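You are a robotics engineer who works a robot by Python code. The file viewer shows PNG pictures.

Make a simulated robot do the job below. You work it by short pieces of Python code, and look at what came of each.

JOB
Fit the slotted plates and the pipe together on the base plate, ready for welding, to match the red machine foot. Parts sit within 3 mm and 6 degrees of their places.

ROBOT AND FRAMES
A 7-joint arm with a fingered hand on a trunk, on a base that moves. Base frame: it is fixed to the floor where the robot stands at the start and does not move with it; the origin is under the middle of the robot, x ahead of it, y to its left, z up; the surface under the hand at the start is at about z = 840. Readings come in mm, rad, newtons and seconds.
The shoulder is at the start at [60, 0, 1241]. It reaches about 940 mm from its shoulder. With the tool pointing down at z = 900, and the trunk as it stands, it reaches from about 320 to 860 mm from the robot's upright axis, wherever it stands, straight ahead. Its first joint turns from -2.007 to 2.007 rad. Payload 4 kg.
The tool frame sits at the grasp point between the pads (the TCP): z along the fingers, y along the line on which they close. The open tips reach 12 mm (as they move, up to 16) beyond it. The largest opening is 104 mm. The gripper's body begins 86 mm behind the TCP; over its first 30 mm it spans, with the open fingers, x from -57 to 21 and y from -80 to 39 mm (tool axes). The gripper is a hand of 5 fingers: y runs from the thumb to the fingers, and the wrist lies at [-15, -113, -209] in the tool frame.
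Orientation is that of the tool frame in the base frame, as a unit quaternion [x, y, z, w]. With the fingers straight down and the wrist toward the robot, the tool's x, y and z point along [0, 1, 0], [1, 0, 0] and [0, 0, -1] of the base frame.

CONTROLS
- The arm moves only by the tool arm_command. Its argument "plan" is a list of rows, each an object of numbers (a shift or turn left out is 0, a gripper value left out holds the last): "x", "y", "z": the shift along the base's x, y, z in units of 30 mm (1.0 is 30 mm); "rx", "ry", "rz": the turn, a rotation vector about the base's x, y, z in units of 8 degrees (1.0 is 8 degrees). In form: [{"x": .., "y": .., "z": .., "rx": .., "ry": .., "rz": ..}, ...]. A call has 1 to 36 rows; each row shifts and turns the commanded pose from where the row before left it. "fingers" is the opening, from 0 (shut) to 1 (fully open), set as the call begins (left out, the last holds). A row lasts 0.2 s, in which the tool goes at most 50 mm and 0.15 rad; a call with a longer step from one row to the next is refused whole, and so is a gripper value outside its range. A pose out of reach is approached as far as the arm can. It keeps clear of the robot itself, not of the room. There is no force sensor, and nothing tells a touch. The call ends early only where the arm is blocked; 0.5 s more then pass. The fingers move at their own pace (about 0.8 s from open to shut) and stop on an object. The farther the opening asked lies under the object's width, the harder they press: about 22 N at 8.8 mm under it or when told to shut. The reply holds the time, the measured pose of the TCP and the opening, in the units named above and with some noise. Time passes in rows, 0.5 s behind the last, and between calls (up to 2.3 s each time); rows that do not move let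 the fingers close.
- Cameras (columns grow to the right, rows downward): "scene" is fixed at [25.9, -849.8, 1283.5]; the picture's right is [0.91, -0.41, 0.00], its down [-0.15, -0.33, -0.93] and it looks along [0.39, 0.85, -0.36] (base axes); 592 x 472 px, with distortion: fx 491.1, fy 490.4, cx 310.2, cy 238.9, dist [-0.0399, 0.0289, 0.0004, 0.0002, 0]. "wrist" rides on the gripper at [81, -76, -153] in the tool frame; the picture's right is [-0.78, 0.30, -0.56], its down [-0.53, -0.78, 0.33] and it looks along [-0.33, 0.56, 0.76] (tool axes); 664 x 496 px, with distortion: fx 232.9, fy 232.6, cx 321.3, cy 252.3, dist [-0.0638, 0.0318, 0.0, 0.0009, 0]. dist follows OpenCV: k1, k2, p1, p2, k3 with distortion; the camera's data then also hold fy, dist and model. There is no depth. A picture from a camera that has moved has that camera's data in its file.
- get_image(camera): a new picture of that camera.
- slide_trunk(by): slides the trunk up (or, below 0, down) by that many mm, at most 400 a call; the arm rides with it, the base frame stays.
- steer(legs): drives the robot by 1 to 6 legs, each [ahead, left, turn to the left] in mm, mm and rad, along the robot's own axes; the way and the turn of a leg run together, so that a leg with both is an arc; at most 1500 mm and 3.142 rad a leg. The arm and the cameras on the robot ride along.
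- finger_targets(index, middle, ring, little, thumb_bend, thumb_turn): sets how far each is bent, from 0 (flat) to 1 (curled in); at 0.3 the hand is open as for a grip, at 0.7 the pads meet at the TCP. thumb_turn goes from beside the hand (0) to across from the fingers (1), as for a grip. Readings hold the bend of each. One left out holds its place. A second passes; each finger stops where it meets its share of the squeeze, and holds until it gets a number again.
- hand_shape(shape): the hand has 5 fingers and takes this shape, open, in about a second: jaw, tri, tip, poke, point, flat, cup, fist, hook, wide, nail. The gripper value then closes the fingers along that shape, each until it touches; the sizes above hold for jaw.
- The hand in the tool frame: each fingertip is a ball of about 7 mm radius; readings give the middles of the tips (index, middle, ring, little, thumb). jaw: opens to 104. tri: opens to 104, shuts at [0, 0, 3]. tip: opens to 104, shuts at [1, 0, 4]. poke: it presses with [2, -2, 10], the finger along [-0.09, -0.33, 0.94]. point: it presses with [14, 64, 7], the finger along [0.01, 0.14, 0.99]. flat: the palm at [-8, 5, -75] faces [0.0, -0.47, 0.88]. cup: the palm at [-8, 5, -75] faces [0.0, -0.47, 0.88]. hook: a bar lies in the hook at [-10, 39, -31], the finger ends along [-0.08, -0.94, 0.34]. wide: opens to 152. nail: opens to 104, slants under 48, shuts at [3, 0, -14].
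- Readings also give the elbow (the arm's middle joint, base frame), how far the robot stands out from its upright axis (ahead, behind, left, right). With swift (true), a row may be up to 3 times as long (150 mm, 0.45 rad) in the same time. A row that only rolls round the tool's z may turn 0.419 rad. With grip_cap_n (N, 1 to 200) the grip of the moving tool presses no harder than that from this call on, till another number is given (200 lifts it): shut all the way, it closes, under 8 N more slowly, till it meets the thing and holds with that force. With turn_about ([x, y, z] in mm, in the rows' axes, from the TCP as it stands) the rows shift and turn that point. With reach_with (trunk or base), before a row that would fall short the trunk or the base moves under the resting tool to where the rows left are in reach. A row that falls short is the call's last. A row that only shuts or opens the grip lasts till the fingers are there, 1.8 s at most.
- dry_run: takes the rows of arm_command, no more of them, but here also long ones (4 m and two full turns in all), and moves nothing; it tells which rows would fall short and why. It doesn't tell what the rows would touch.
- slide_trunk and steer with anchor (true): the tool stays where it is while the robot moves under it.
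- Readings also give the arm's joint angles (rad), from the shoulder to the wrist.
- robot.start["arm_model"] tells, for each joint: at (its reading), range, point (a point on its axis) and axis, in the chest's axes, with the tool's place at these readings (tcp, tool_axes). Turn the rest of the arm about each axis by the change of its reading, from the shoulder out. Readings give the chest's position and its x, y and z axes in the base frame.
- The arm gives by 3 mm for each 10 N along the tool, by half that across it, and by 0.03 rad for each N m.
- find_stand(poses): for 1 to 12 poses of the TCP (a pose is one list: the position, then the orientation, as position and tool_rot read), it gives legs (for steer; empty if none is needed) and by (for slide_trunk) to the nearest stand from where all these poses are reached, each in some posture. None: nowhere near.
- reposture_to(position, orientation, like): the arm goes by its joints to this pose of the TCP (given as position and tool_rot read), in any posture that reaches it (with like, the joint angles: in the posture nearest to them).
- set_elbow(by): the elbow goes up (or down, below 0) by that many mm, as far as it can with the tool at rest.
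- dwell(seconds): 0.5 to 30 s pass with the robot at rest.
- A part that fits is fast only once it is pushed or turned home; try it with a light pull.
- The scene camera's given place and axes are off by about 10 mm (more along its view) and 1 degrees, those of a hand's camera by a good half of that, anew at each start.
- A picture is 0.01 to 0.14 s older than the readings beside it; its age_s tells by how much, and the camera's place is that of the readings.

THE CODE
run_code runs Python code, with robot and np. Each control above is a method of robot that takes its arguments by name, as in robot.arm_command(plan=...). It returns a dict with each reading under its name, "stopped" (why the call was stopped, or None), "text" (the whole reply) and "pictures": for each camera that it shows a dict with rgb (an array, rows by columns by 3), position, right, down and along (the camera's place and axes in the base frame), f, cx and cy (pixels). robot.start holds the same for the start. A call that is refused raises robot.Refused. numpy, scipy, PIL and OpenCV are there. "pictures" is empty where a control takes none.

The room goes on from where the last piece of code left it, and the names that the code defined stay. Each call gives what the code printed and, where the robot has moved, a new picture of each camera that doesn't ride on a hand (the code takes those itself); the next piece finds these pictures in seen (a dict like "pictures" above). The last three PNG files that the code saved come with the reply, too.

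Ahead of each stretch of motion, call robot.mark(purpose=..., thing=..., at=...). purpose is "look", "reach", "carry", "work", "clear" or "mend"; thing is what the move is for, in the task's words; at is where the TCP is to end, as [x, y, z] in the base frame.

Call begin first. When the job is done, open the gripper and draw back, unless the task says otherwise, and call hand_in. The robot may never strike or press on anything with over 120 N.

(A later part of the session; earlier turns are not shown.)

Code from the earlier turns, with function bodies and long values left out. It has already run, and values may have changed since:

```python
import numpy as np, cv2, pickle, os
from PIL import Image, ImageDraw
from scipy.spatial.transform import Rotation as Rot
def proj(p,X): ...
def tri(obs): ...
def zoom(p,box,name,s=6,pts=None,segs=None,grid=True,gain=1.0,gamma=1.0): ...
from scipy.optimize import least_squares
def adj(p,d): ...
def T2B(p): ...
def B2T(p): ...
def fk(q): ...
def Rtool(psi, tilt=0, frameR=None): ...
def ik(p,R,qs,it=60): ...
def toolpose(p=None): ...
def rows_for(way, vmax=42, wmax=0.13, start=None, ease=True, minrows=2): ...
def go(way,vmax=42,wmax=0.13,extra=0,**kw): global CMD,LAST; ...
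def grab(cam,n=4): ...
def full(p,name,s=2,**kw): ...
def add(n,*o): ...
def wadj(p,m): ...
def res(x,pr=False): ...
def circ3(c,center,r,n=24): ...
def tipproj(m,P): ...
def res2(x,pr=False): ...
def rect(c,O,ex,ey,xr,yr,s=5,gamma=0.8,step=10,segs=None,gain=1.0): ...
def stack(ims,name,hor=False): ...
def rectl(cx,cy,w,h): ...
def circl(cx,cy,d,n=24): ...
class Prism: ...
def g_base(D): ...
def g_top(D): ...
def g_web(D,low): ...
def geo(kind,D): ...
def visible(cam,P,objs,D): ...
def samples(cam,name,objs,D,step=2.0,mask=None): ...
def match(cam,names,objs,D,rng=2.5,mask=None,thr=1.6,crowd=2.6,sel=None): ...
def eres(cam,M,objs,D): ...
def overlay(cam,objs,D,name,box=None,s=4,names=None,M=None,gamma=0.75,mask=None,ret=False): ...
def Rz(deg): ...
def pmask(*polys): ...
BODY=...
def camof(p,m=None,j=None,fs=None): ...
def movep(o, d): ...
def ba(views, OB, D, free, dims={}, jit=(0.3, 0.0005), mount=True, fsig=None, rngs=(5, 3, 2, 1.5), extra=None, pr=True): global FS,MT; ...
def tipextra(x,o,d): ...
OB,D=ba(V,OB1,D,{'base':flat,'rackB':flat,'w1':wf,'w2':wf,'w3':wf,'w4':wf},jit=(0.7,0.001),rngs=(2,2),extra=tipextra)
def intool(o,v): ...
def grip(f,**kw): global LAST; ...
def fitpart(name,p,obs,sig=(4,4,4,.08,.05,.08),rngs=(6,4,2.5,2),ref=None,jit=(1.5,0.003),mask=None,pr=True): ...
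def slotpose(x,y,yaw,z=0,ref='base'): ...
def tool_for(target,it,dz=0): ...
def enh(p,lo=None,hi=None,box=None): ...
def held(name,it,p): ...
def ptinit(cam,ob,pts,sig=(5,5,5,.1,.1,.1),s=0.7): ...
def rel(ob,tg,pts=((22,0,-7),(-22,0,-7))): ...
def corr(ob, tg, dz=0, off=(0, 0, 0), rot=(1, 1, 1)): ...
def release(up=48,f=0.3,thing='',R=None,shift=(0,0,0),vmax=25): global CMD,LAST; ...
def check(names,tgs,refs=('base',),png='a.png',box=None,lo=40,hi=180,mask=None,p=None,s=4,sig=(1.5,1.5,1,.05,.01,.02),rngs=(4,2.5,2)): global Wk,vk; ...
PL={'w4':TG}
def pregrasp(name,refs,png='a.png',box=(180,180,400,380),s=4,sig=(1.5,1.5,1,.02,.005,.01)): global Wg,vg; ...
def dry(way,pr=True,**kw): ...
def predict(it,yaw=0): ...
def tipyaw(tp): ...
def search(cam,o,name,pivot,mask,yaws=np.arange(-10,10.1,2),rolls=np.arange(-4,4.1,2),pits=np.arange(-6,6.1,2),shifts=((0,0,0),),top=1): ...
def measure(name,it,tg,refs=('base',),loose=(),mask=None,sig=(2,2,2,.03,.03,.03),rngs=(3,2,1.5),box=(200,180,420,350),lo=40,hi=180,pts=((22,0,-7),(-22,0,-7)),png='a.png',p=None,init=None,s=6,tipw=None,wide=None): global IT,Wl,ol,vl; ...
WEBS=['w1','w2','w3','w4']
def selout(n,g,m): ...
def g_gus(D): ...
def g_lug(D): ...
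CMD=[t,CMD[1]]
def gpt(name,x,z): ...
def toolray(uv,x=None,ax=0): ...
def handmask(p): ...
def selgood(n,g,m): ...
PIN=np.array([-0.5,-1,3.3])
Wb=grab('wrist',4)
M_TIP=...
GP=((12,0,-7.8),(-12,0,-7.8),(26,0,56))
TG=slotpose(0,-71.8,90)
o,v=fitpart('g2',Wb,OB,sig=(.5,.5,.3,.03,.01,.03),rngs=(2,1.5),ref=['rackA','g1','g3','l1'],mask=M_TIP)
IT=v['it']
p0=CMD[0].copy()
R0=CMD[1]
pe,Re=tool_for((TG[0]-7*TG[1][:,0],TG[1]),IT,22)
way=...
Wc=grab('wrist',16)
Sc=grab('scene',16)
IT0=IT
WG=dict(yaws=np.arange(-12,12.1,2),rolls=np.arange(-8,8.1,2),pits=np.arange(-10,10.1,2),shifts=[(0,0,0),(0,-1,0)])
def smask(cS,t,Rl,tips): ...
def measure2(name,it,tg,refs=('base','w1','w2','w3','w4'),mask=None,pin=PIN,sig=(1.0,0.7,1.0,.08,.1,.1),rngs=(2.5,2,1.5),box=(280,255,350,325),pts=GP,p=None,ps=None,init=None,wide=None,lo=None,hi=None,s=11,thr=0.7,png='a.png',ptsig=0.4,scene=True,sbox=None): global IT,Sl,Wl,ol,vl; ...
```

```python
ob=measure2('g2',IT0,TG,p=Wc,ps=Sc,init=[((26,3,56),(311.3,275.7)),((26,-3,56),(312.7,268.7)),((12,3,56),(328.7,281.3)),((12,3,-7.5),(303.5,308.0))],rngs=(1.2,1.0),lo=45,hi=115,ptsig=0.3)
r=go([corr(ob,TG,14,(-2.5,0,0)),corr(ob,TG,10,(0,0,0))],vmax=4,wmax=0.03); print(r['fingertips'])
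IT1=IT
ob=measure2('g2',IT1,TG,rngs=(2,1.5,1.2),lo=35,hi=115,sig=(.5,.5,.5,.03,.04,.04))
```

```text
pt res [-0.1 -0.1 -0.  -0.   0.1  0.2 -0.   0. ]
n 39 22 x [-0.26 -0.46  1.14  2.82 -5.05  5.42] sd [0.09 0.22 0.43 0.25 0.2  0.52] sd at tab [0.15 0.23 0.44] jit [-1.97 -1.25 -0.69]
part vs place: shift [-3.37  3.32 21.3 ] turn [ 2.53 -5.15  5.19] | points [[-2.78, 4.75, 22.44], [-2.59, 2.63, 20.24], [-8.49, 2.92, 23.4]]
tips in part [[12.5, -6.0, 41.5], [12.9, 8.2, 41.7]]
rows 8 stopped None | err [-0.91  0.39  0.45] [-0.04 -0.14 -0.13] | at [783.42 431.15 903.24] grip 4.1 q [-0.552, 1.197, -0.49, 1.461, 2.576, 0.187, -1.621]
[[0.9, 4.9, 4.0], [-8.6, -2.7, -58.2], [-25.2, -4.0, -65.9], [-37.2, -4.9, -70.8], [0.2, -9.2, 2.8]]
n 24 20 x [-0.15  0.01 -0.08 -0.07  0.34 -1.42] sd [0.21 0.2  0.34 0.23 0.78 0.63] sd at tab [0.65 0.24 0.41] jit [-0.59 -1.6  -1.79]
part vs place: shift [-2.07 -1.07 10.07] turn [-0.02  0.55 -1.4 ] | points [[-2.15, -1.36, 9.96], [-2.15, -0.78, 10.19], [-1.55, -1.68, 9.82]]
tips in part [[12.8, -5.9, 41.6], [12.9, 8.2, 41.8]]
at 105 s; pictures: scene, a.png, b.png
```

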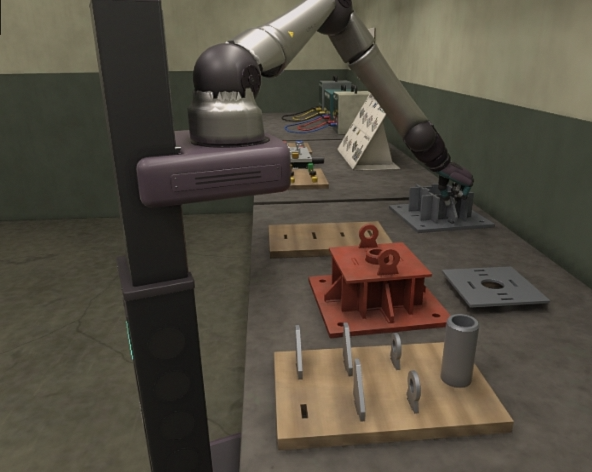

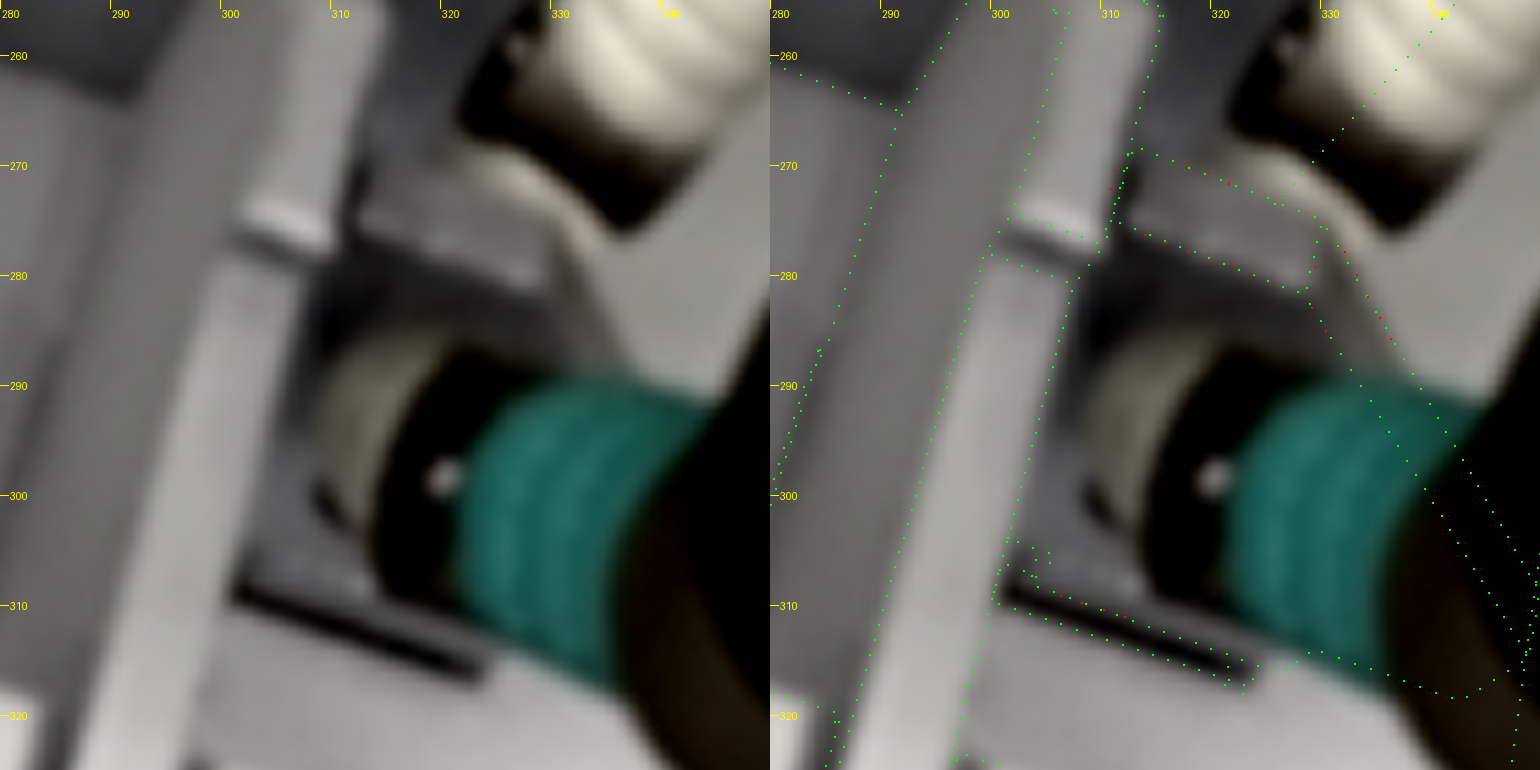

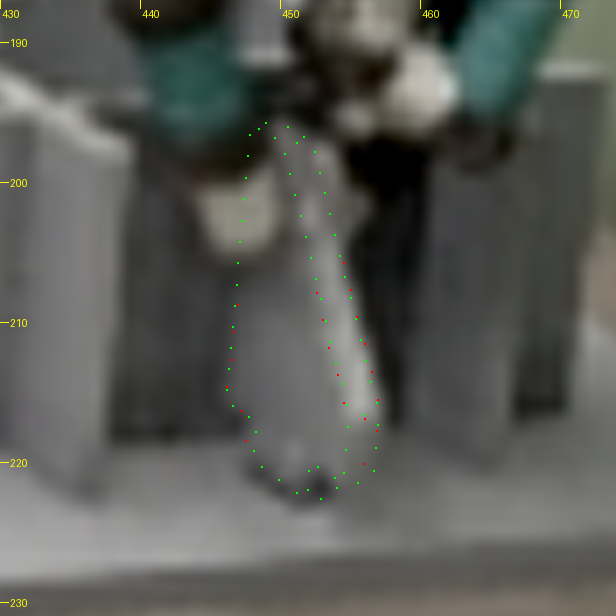

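```python
robot.mark(purpose='work',thing='slotted plate (first gusset) into its slot',at=corr(ob,TG,0)[0].round().tolist())
off=(-0.3,0,0); rot=(1,0.3,1)
r=go([corr(ob,TG,9.7,off,rot),corr(ob,TG,-0.3,off,rot)],vmax=2.5,wmax=0.03); print(r['fingertips'])
ob=measure2('g2',IT,TG,rngs=(2,1.5,1.2),lo=25,hi=115,sig=(.5,.5,2,.03,.04,.04))
```

```text
rows 7 stopped None | err [-1.14 -0.13  0.19] [ 0.12 -0.19 -0.14] | at [781.66 432.18 892.65] grip 4.2 q [-0.578, 1.241, -0.539, 1.452, 2.508, 0.241, -1.518]
[[0.9, 4.9, 4.0], [-8.6, -2.7, -58.2], [-25.2, -4.0, -65.9], [-37.2, -4.9, -70.8], [0.2, -9.2, 2.8]]
n 14 22 x [-0.21 -0.1  -0.   -0.07  0.5   0.42] sd [0.3  0.22 0.45 0.88 1.03 0.71] sd at tab [1.   0.68 0.4 ] jit [-0.95 -1.14 -0.87]
part vs place: shift [-0.37  0.27  0.37] turn [-0.12  0.69  0.55] | points [[-0.47, 0.37, 0.23], [-0.46, 0.13, 0.52], [0.3, 0.64, 0.06]]
tips in part [[12.9, -5.8, 41.6], [13.2, 8.3, 41.8]]
at 107 s; pictures: scene, a.png, b.png
```

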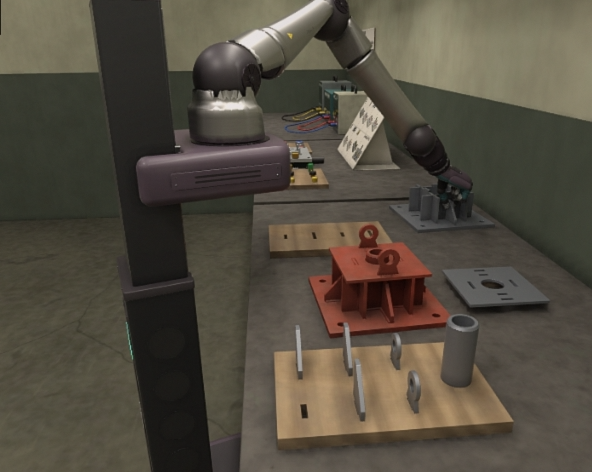

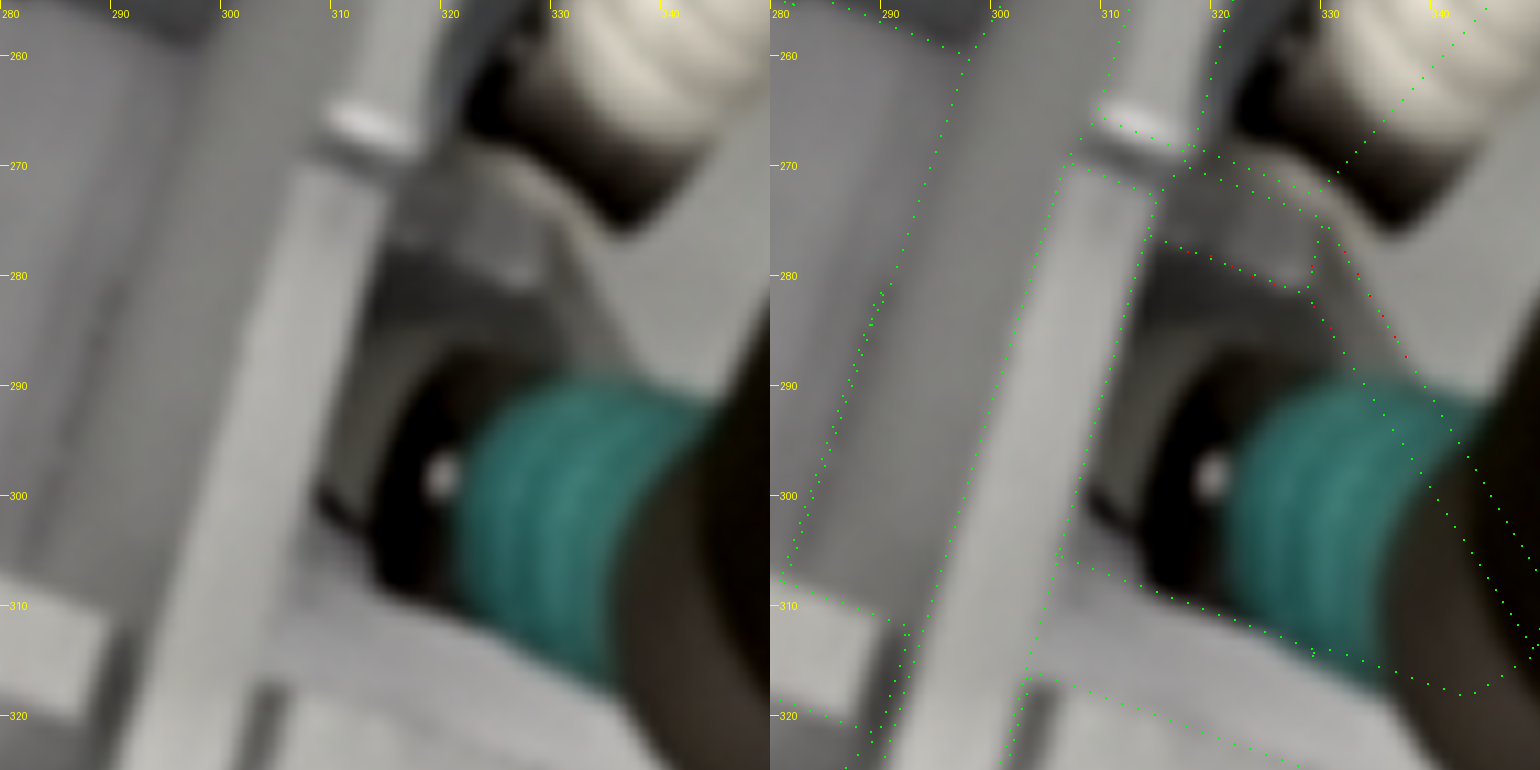

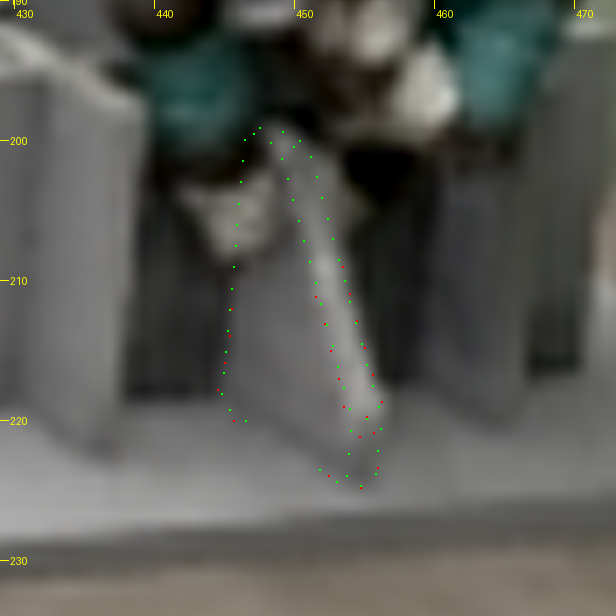

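```python
PL['g2']=TG; OB['g2']=('gus',*TG)
release(48,0.18,'slotted plate (first gusset)',shift=-18*TG[1][:,0])
o=check(['g2'],[TG],refs=['base']+WEBS,box=(200,200,400,400),s=5,png='a.png',sig=(0.7,0.7,1,.04,.01,.02),rngs=(2,1.5))
def drylong(way,n=34):
    rows,_=rows_for(way); k=int(np.ceil(len(rows)/n)); rows2,_=rows_for(way,vmax=42*k,wmax=0.13*k); print(len(rows),len(rows2),robot.dry_run(plan=rows2[:36])['text'].split('\n')[0])
Rg=Rtool(-180,-22); g=gpt('g4',6.5,39.5)-Rg@PIN
way=[(T2B([740,330,1000]),Rtool(-5,15)),(T2B([600,80,1050]),Rtool(-70,0)),(T2B([450,-200,1020]),Rtool(-155,-18)),(g+[0,0,50],Rg),(g,Rg)]
drylong(way)
```

```text
released None 19.6 [-1.4   2.35 -1.93]
 view 0 {'base': 522, 'w1': 84, 'w2': 238, 'w3': 172, 'w4': 166, 'g2': 34} med 0.14 [-0.87 -2.53 -0.74] [ 0.02 -0.17 -0.05]
  g2 [782.06 419.64 846.73] zyx [96.5   0.05 -0.34] sd [0.57 0.45 0.91 0.69 0.52 0.9 ]
g2 part vs place: shift [ 0.05  0.03 -0.03] turn [-0.34  0.05  0.6 ] | points [[0.11, 0.44, -0.03]]
30 30 every row is in reach
at 109 s; pictures: scene, a.png
```

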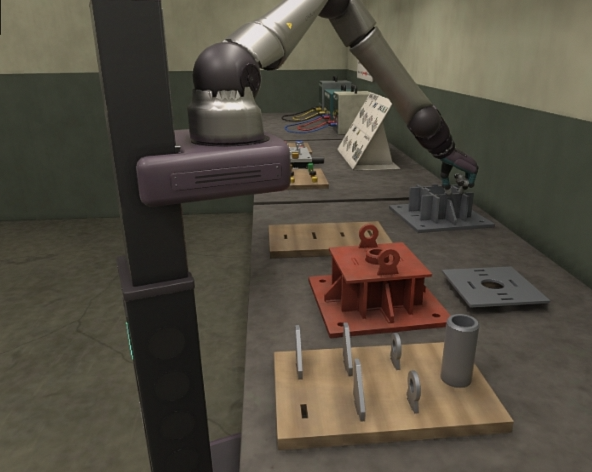

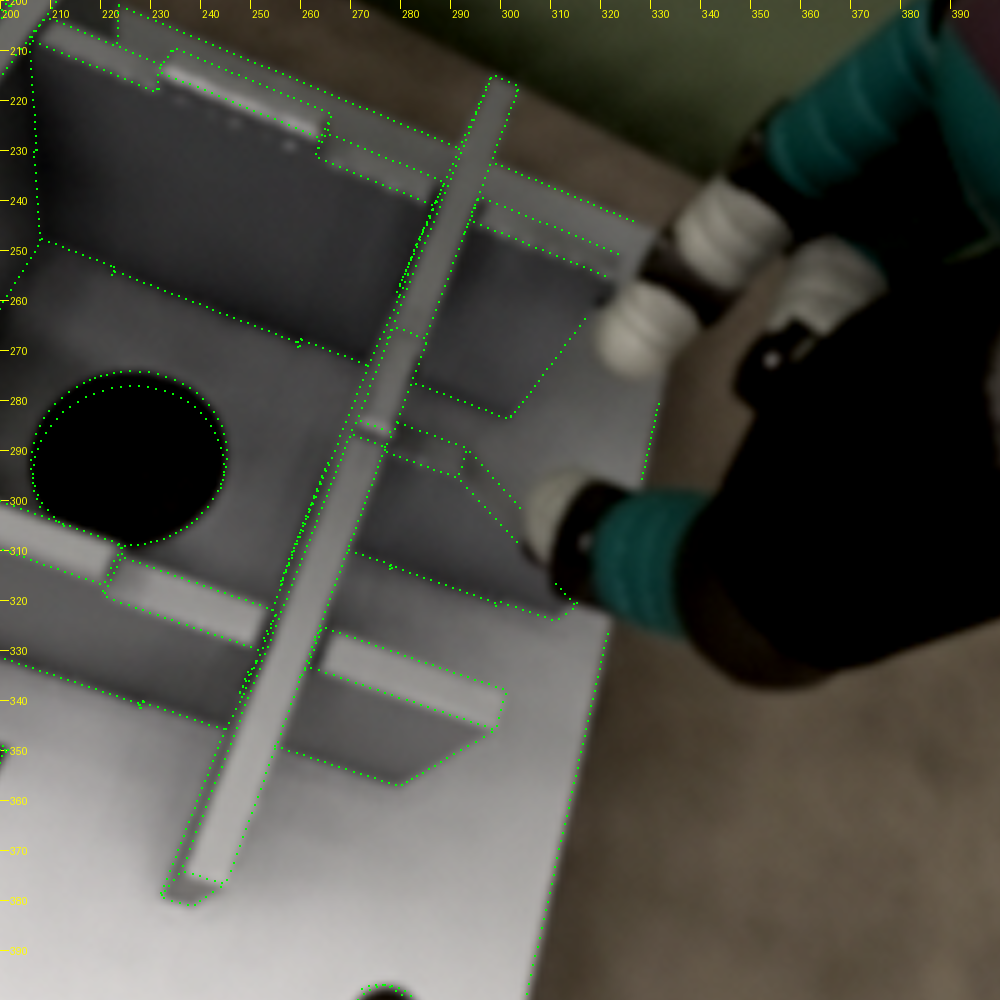

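```python
def resync(v):
    global CMD
    t=intool(OB['base'],v)[2]; print('resync',B2T(t-CMD[0])); CMD=[t,CMD[1]]
resync(vk)
way=way[:3]+[(g+T2B([6,12,58]),Rg),(g+[0,0,30],Rg)]
if dry(way):
    robot.mark(purpose='reach',thing='slotted plate (second gusset)',at=g.round().tolist())
    r=go(way,fingers=0.21)
    IT=pregrasp('g4',['rackA','g1','g3'],box=(150,150,400,400),s=4); print('pinch at',(PIN-IT[0])@IT[1]); full(Wg,'b.png',s=1.5,gamma=0.8)
```

```text
resync [-1.84 -0.21 -2.41]
29 every row is in reach
rows 29 stopped None | err [-2.52  0.28 -0.51] [0.04 0.1  0.01] | at [ 396.38 -285.89  926.81] grip 21.9 q [1.497, 1.11, 0.241, 1.377, 2.574, -1.408, -0.803]
 view 0 {'rackA': 407, 'g1': 3, 'g3': 13, 'g4': 99} med 0.05 [ 2.36 -0.64 -0.28] [-0.15  0.04 -0.04]
  g4 [ 399.32 -290.16  854.38] zyx [90.04  0.02  0.14] sd [0.61 0.46 0.74 0.31 0.28 0.28]
in tool [29.95 -0.74 65.42] [[-0.928, 0.001, -0.373], [0.001, 1.0, -0.0], [0.373, -0.0, -0.928]]
pinch at [ 5.07 -0.26 69.  ]
at 116 s; pictures: scene, a.png, b.png
```

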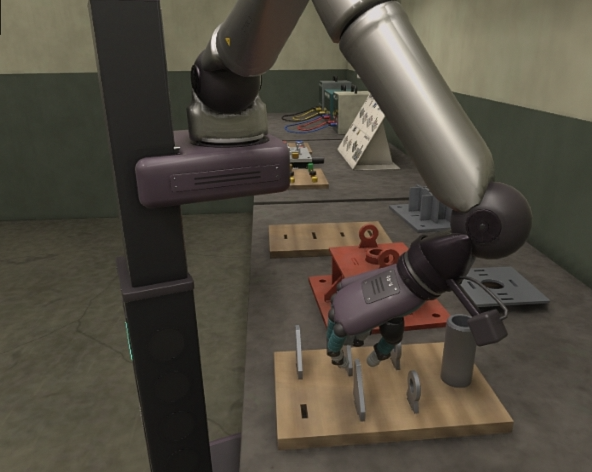

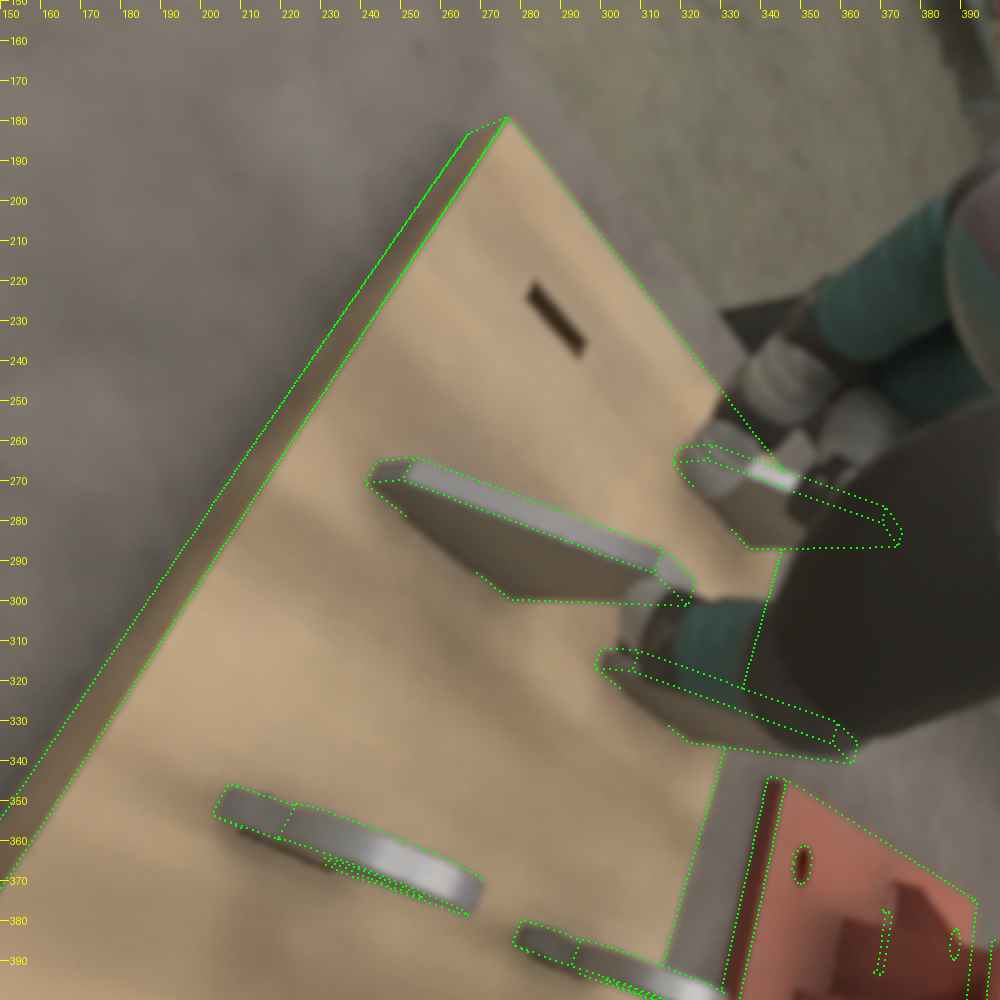

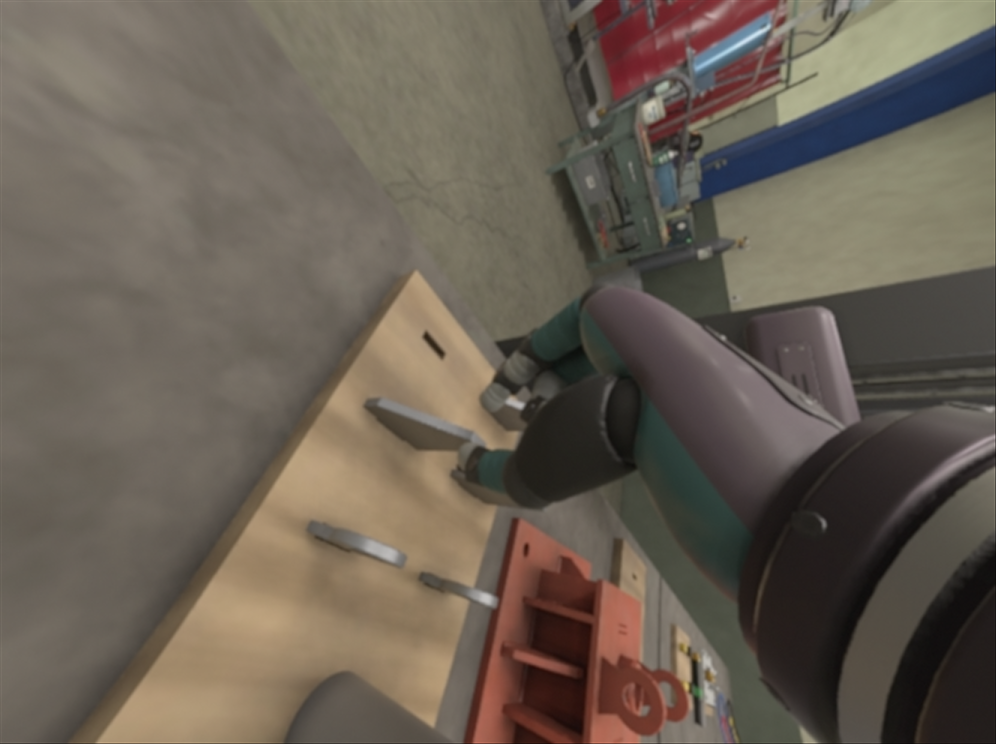

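```python
def descend(name,it,x,z,pin=PIN,vmax=12):
    q=(pin-it[0])@it[1]; d=OB[name][2]@(np.array([x,0,z])-q)
    go([(CMD[0]+d*[1,1,0.3],CMD[1]),(CMD[0]+d,CMD[1])],vmax=vmax)
    return (pin-it[1]@np.array([x,0,z]),it[1])
IT=descend('g4',IT,6.5,39.5)
r=grip(0,grip_cap_n=10)
Wb=grab('wrist',4); o,v=fitpart('g4',Wb,OB,sig=(.7,.7,.3,.03,.01,.03),rngs=(3,2,1.5),ref=['rackA'],mask=M_TIP); IT=v['it']; print('tips in part',(Wb['tips'][[0,4]]-IT[0])@IT[1])
TG=slotpose(0,71.8,270); p0=CMD[0].copy(); R0=CMD[1]
robot.mark(purpose='carry',thing='slotted plate (second gusset)',at=tool_for(TG,IT,0)[0].round().tolist())
way=[(p0+[0,0,18],R0),(p0+T2B([6,8,75]),R0),(T2B([480,-120,1055]),Rtool(-135,-20))]
if dry(way,vmax=40):
    r=go(way,vmax=40)
    r=robot.steer(legs=[[42,123,0]]); LAST=r; print(r['text']); CMD=list(toolpose())
    Wc=grab('wrist',6); full(Wc,'a.png',s=2,gamma=0.8)
```

```text
rows 4 stopped None | err [ 0.04 -1.63  1.2 ] [0.09 0.24 0.03] | at [ 398.77 -286.37  899.02] grip 21.9 q [1.491, 1.173, 0.237, 1.346, 2.564, -1.381, -0.789]
grip 3.0 [[1.2, 7.6, 4.0], [-7.5, -3.8, -49.9], [-24.9, -7.0, -57.7], [-35.2, -9.4, -63.9], [0.2, -8.2, 3.6]] [0.69, 0.95, 0.97, 0.98, 0.69, 1.0] stopped None at [ 399.59 -285.88  899.56] t 118.9
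 view 0 {'g4': 85, 'rackA': 427} med 0.05 [ 0.88 -0.33 -1.03] [-0.06  0.02 -0.15]
  g4 [ 399.94 -290.65  854.96] zyx [90.64  0.08 -1.28] sd [0.39 0.43 0.28 0.4  0.52 0.44]
  in tool [20.53  0.63 38.61] [[-0.926, 0.021, -0.376], [0.011, 1.0, 0.027], [0.376, 0.02, -0.926]]
tips in part [[ 4.96  5.86 39.51]
 [ 5.56 -9.96 39.83]]
10 every row is in reach
rows 10 stopped None | err [ 2.85 -0.31  0.74] [-0.04 -0.1  -0.23] | at [ 482.85 -120.31 1055.74] grip 2.2 q [1.176, 0.646, 0.499, 1.878, 2.4, -1.405, -0.841]
t: 123.1
position: [461.6, -151.4, 1055.8]
tool_rot: [0.836, -0.521, -0.147, -0.092]
grip_width: 2.2
shape: tip
bend: [0.69, 1.0, 1.0, 1.0, 0.71, 1.0]
fingertips: [[1.2, 7.6, 4.0], [-7.5, -3.1, -57.7], [-25.9, -4.0, -66.8], [-36.7, -5.4, -71.1], [0.2, -8.2, 3.6]]
joint angles: [1.175, 0.646, 0.499, 1.878, 2.398, -1.405, -0.841]
elbow: [372.8, -59.2, 1520.9]
trunk travel left (down, up): [-820.0, 170.0]
robot x, y, heading: [233.5, 139.5, -0.001]
stands out: [416.0, 276.0, 276.0, 351.0]
chest position: [234.8, 136.6, 1240.5]
chest axes: [[1.0, -0.0011, -0.0009], [0.0011, 1.0, 0.0004], [0.0009, -0.0004, 1.0]]
at 123 s; pictures: scene, a.png
```

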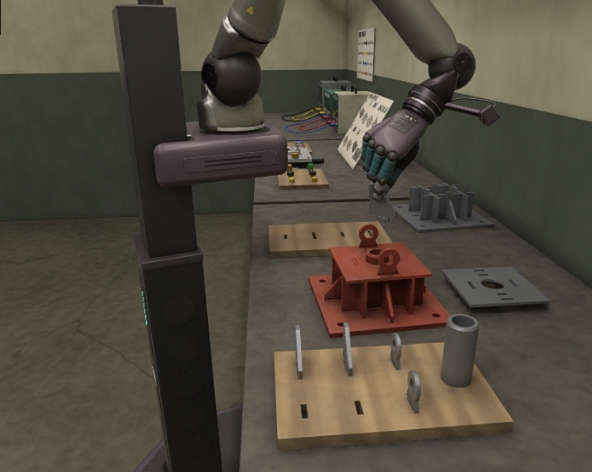

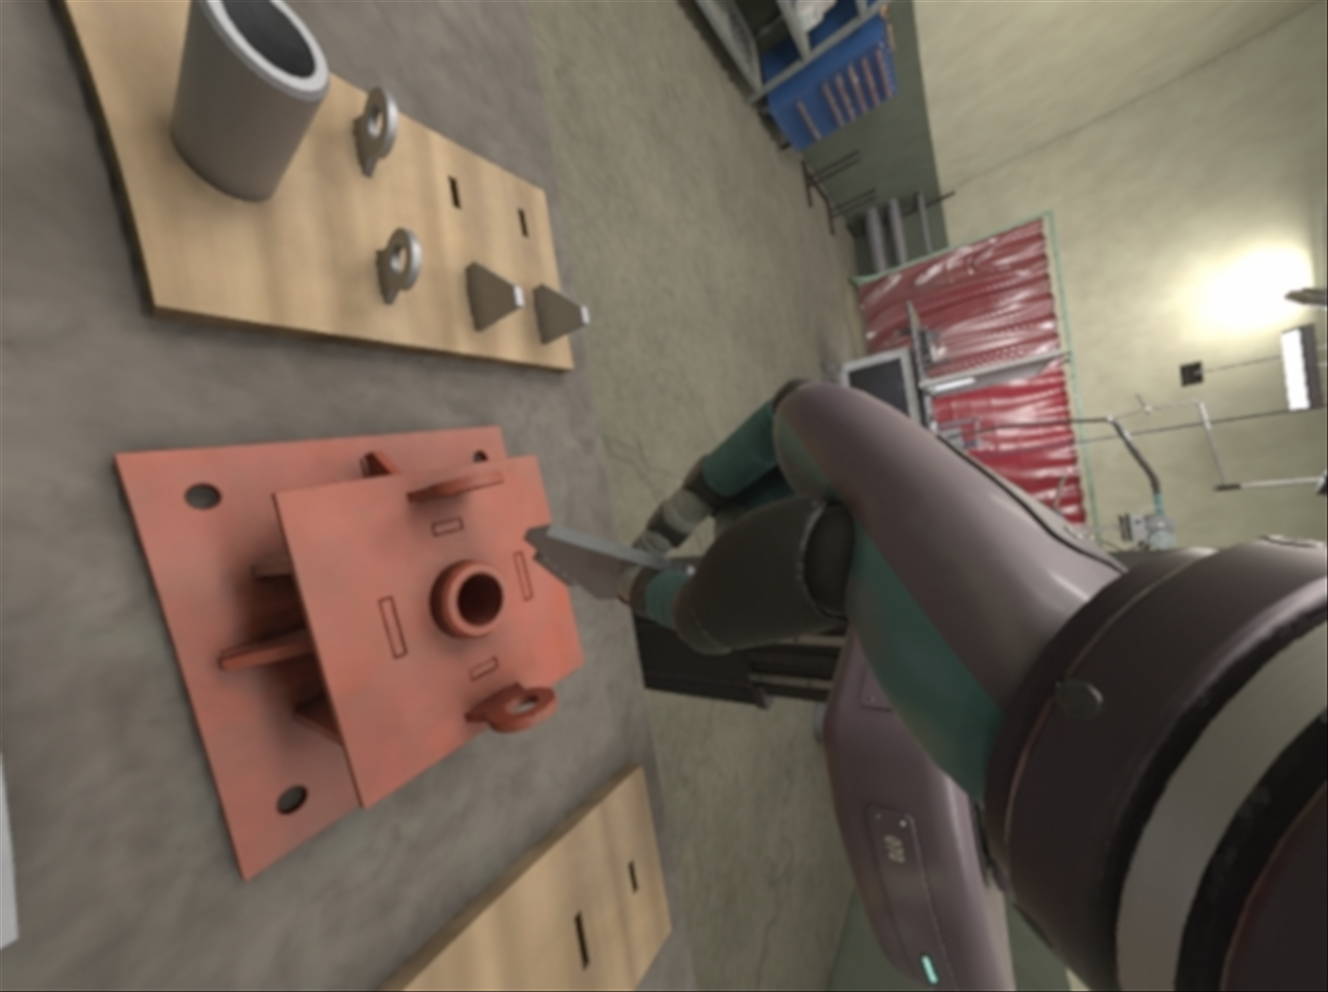

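```python
ob=measure2('g4',IT,TG,refs=('rbase','rtop','rackA'),p=Wc,wide=WG,box=(255,250,350,315),lo=20,hi=170,s=8)
```

```text
search [(np.float64(0.053), 0.0, -4.0, -2.0, (0, 0, 0)), (np.float64(0.0528), 4.0, -2.0, 0.0, (0, 0, 0)), (np.float64(0.0527), 0.0, -2.0, -4.0, (0, 0, 0))]
n 104 51 x [-0.06 -0.21  0.23 -1.67 -1.13  0.88] sd [0.14 0.09 0.14 0.14 0.26 0.19] sd at tab [0.12 0.08 0.14] jit [1.53 0.12 0.78]
part vs place: shift [ 529.3  -332.35  166.08] turn [  -0.12    4.25 -139.37] | points [[508.02, -339.74, 165.87], [550.25, -324.14, 166.31], [484.75, -352.22, 165.51]]
tips in part [[5.1, 6.1, 39.6], [5.5, -9.7, 39.4]]
at 123 s; pictures: a.png, b.png
```

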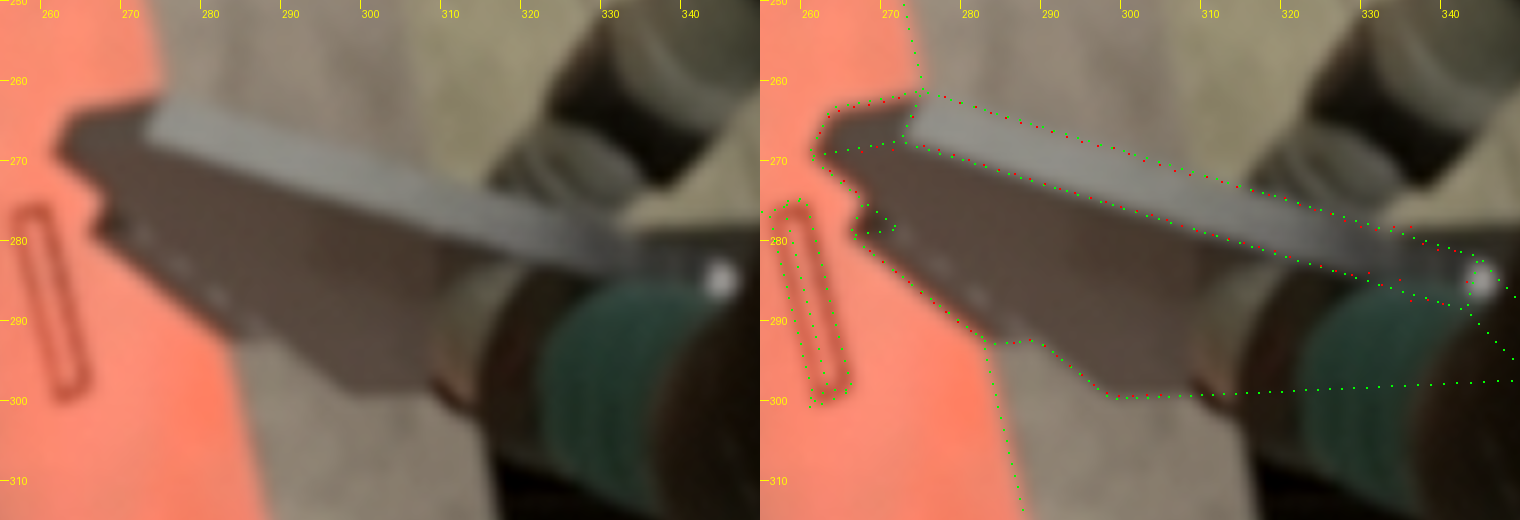

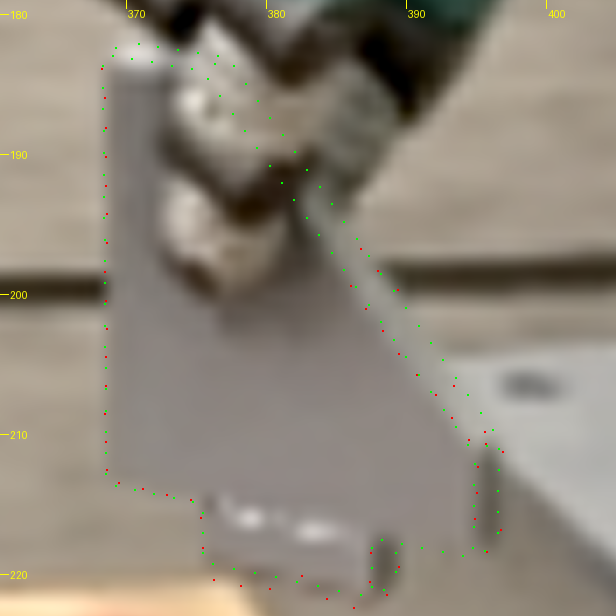

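```python
pe,Re=tool_for((TG[0]-4*TG[1][:,0],TG[1]),IT,14)
way=[(T2B([620,280,1050]),Rtool(-65,-20)),(pe+T2B([-25,0,110]),Rtool(0,-20)),(pe+T2B([-1,10,50]),Re),(pe,Re)]
if dry(way,vmax=38):
    r=go(way,vmax=38); print(r['fingertips'])
    ob=measure2('g4',IT,TG,box=(245,245,350,320),lo=20,hi=150,s=8,scene=False,sig=(.5,.5,.5,.03,.03,.03))
```

```text
24 every row is in reach
rows 24 stopped None | err [-3.45 -1.57 -0.07] [ 0.13  0.02 -0.24] | at [762.27 560.08 903.98] grip 2.8 q [-0.059, 1.332, 0.672, 1.222, 1.346, -1.112, -1.567]
[[2.5, 7.2, 3.8], [-7.5, -3.1, -57.7], [-25.9, -4.0, -66.8], [-36.7, -5.4, -71.1], [0.6, -8.0, 2.6]]
n 103 0 x [-0.93 -0.11 -0.59 -1.12  2.38  2.01] sd [0.28 0.22 0.37 0.25 0.56 0.26] sd at tab [0.39 0.26 0.4 ] jit [-0.72  0.79 -1.74]
part vs place: shift [-6.37 -4.51 12.39] turn [-0.87  2.43  1.87] | points [[-6.72, -4.25, 11.89], [-6.69, -5.02, 12.91], [-4.05, -2.78, 11.22]]
tips in part [[5.1, 5.9, 40.0], [5.4, -9.4, 40.6]]
at 129 s; pictures: scene, a.png
```

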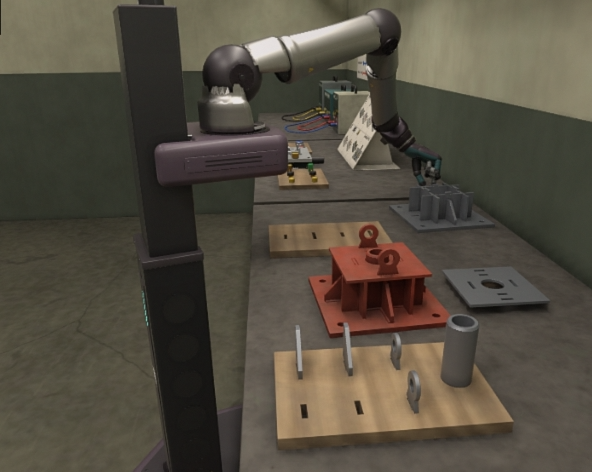

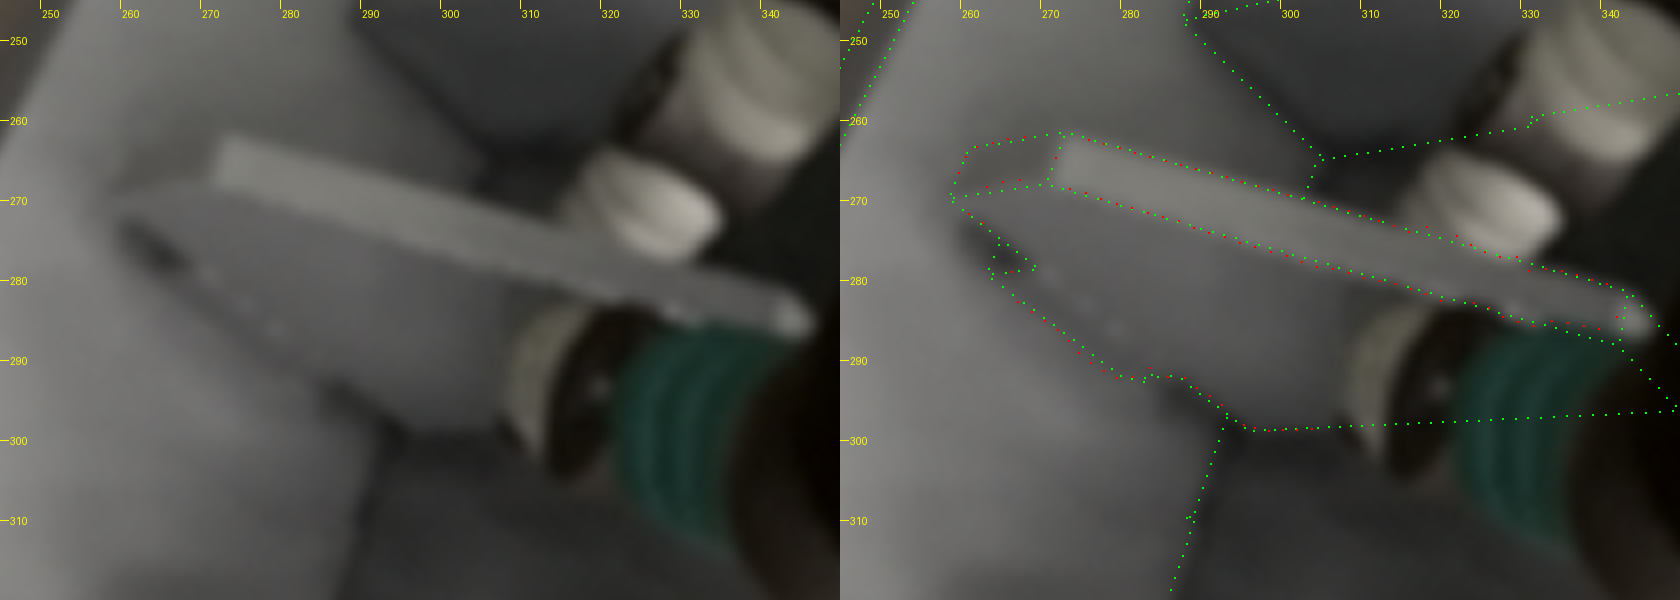

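```python
r=go([corr(ob,TG,10.3,(-0.3,0,0))],vmax=3,wmax=0.02); print(r['fingertips'])
ob=measure2('g4',IT,TG,box=(245,245,350,320),lo=20,hi=130,s=8,scene=False,sig=(.5,.5,.5,.03,.03,.03))
```

```text
rows 5 stopped None | err [-2.76 -0.91  0.74] [ 0.1   0.2  -0.24] | at [767.   556.89 903.  ] grip 2.8 q [-0.086, 1.353, 0.658, 1.175, 1.36, -1.159, -1.581]
[[2.5, 7.2, 3.8], [-7.5, -3.1, -57.7], [-25.9, -4.0, -66.8], [-36.7, -5.4, -71.1], [0.6, -8.0, 2.6]]
n 95 0 x [-0.2  -0.1   0.04  0.24 -0.07  0.26] sd [0.29 0.22 0.35 0.26 0.55 0.28] sd at tab [0.43 0.26 0.38] jit [-1.04  0.65 -1.44]
part vs place: shift [-0.8   0.48 11.67] turn [ 0.1  -0.12  0.28] | points [[-0.78, 0.55, 11.69], [-0.78, 0.43, 11.64], [-0.91, 0.5, 11.72]]
tips in part [[5.3, 6.0, 39.9], [5.6, -9.3, 40.6]]
at 131 s; pictures: scene, a.png
```

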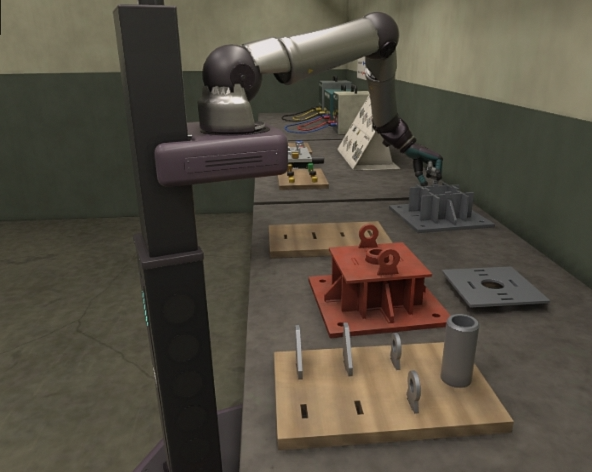

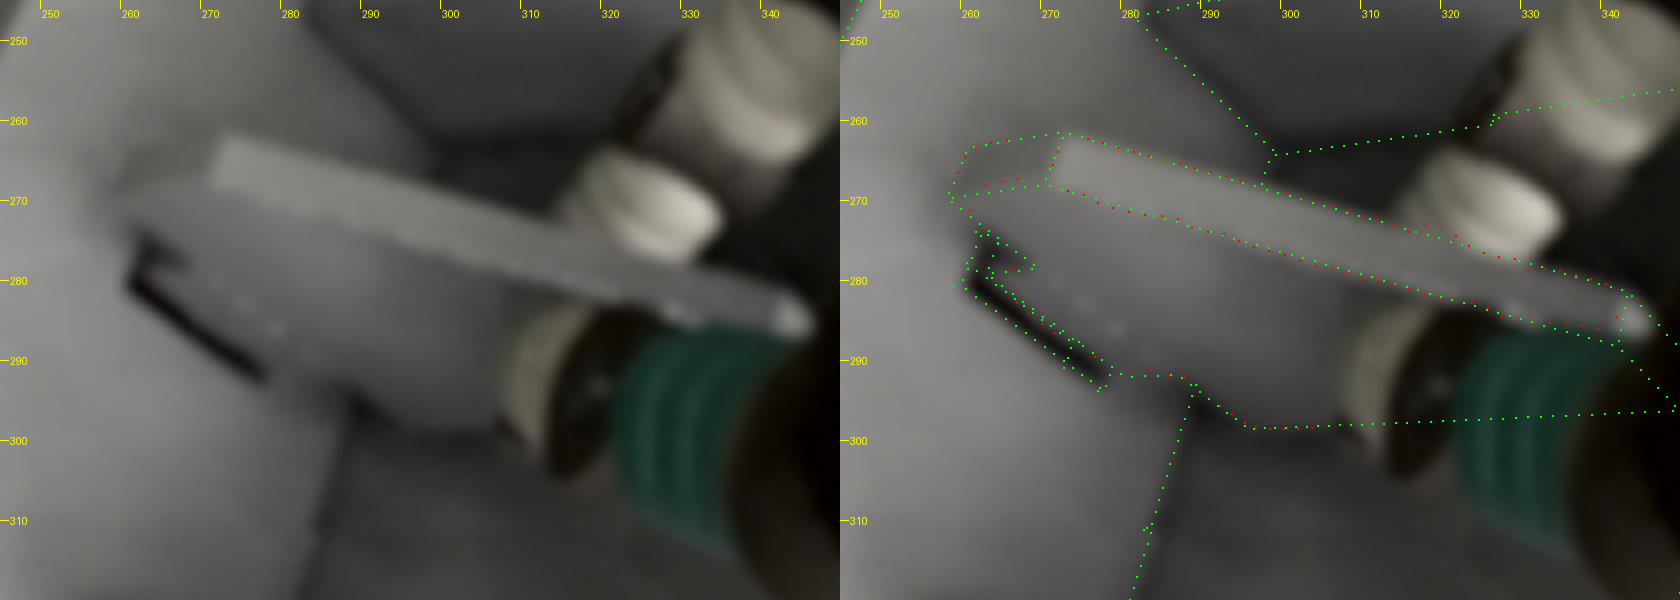

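```python
robot.mark(purpose='work',thing='slotted plate (second gusset) into its slot',at=corr(ob,TG,0)[0].round().tolist())
off=(-0.15,0,0)
r=go([corr(ob,TG,10,off),corr(ob,TG,-0.4,off)],vmax=3,wmax=0.03); print(r['fingertips'])
ob=measure2('g4',IT,TG,box=(245,245,350,320),lo=20,hi=130,s=8,scene=False,sig=(.7,.7,1.5,.03,.03,.03))
```

```text
rows 6 stopped None | err [-1.41  0.3   1.39] [0.03 0.04 0.08] | at [768.   557.32 891.57] grip 2.8 q [-0.093, 1.377, 0.649, 1.155, 1.351, -1.15, -1.574]
[[2.0, 6.8, 3.9], [-7.5, -3.1, -57.7], [-25.9, -4.0, -66.8], [-36.7, -5.4, -71.1], [0.6, -8.0, 2.6]]
n 91 0 x [-0.01 -0.21  0.46 -1.55  0.43 -0.46] sd [0.43 0.34 0.6  0.32 0.72 0.33] sd at tab [0.62 0.39 0.63] jit [-1.2  -0.06 -1.38]
part vs place: shift [-0.68 -0.11  0.73] turn [-1.47  0.31 -0.14] | points [[-0.72, -0.34, 0.66], [-0.72, -0.28, 0.79], [-0.37, 1.26, 0.57]]
tips in part [[5.7, 5.8, 39.7], [5.7, -9.1, 40.0]]
at 132 s; pictures: scene, a.png
```

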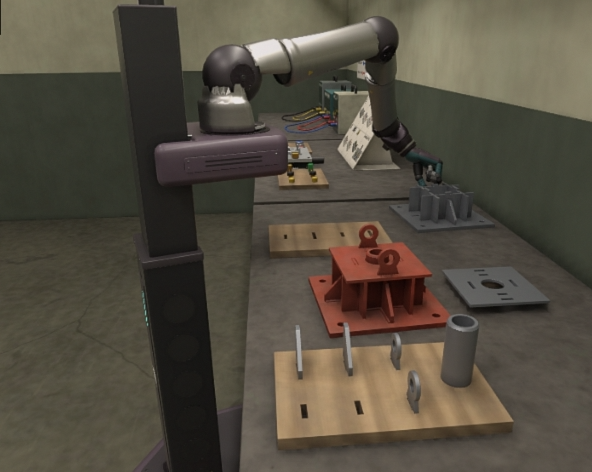

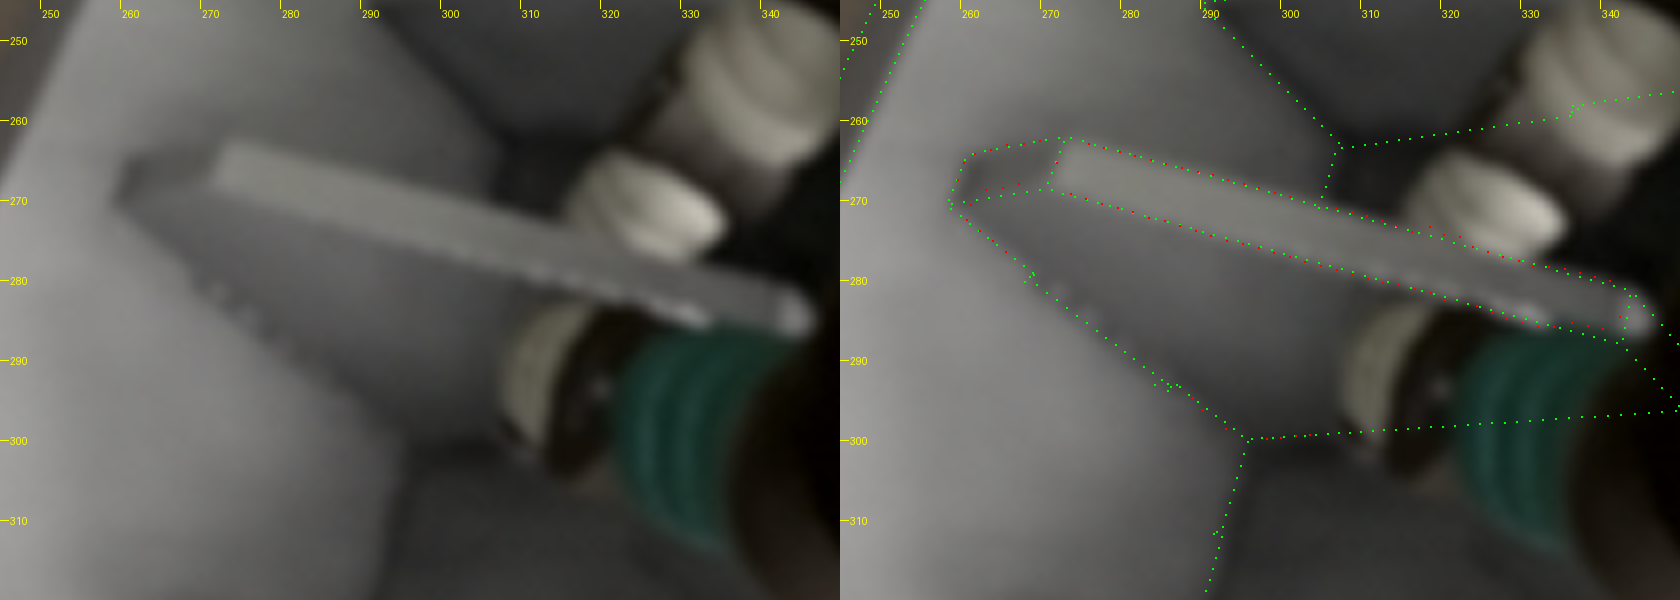

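```python
PL['g4']=TG; OB['g4']=('gus',*TG)
release(52,0.18,'slotted plate (second gusset)',shift=-6*TG[1][:,0])
o=check(['g4'],[TG],refs=['base']+WEBS,box=(200,200,400,400),s=4,png='b.png',sig=(0.7,0.7,1,.04,.01,.02),rngs=(2,1.5)); resync(vk)
Rg=Rtool(0,6); g=gpt('g3',6.5,39.5)-Rg@PIN
way=[(T2B([720,480,1005]),Rtool(4,-15)),(T2B([540,60,1035]),Rtool(0,0)),(g+T2B([20,45,95]),Rg),(g+[0,0,30],Rg)]
if dry(way):
    robot.mark(purpose='reach',thing='slotted plate (third gusset)',at=g.round().tolist())
    r=go(way,fingers=0.21)
    IT=pregrasp('g3',['rackA','rbase','rtop','g1','l1'],box=(150,150,400,400),s=4); print('pinch at',(PIN-IT[0])@IT[1])
```

```text
released None 18.9 [-0.76 -2.02 -0.12]
 view 0 {'base': 297, 'w1': 70, 'w2': 136, 'w3': 167, 'w4': 55, 'g4': 94} med 0.15 [-2.22  1.15 -2.6 ] [ 0.03 -0.28  0.08]
  g4 [767.66 562.63 846.55] zyx [-84.05  -0.01   0.6 ] sd [0.52 0.36 0.7  0.55 0.55 0.49]
g4 part vs place: shift [-0.17  0.34 -0.21] turn [ 0.6  -0.01  0.05] | points [[-0.17, -0.39, -0.21]]
resync [-2.33 -0.69 -2.33]
24 every row is in reach
rows 24 stopped None | err [1.27 0.7  5.02] [-0.08 -0.18 -0.23] | at [ 402.18 -193.75  932.8 ] grip 21.1 q [1.698, 0.951, -0.103, 1.676, -2.065, -0.867, 0.874]
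 view 0 {'rackA': 165, 'rbase': 180, 'rtop': 269, 'g1': 47, 'l1': 32, 'g3': 45} med 0.09 [-0.05 -1.47 -0.24] [-0.03  0.    0.1 ]
  g3 [ 400.15 -201.14  854.89] zyx [89.96  0.02 -0.36] sd [0.33 0.42 0.94 0.37 0.27 0.47]
in tool [-13.95  -2.3   76.67] [[0.995, -0.002, 0.103], [-0.002, -1.0, -0.003], [0.103, 0.003, -0.995]]
pinch at [ 5.82 -1.55 74.36]
at 142 s; pictures: scene, b.png, a.png
```

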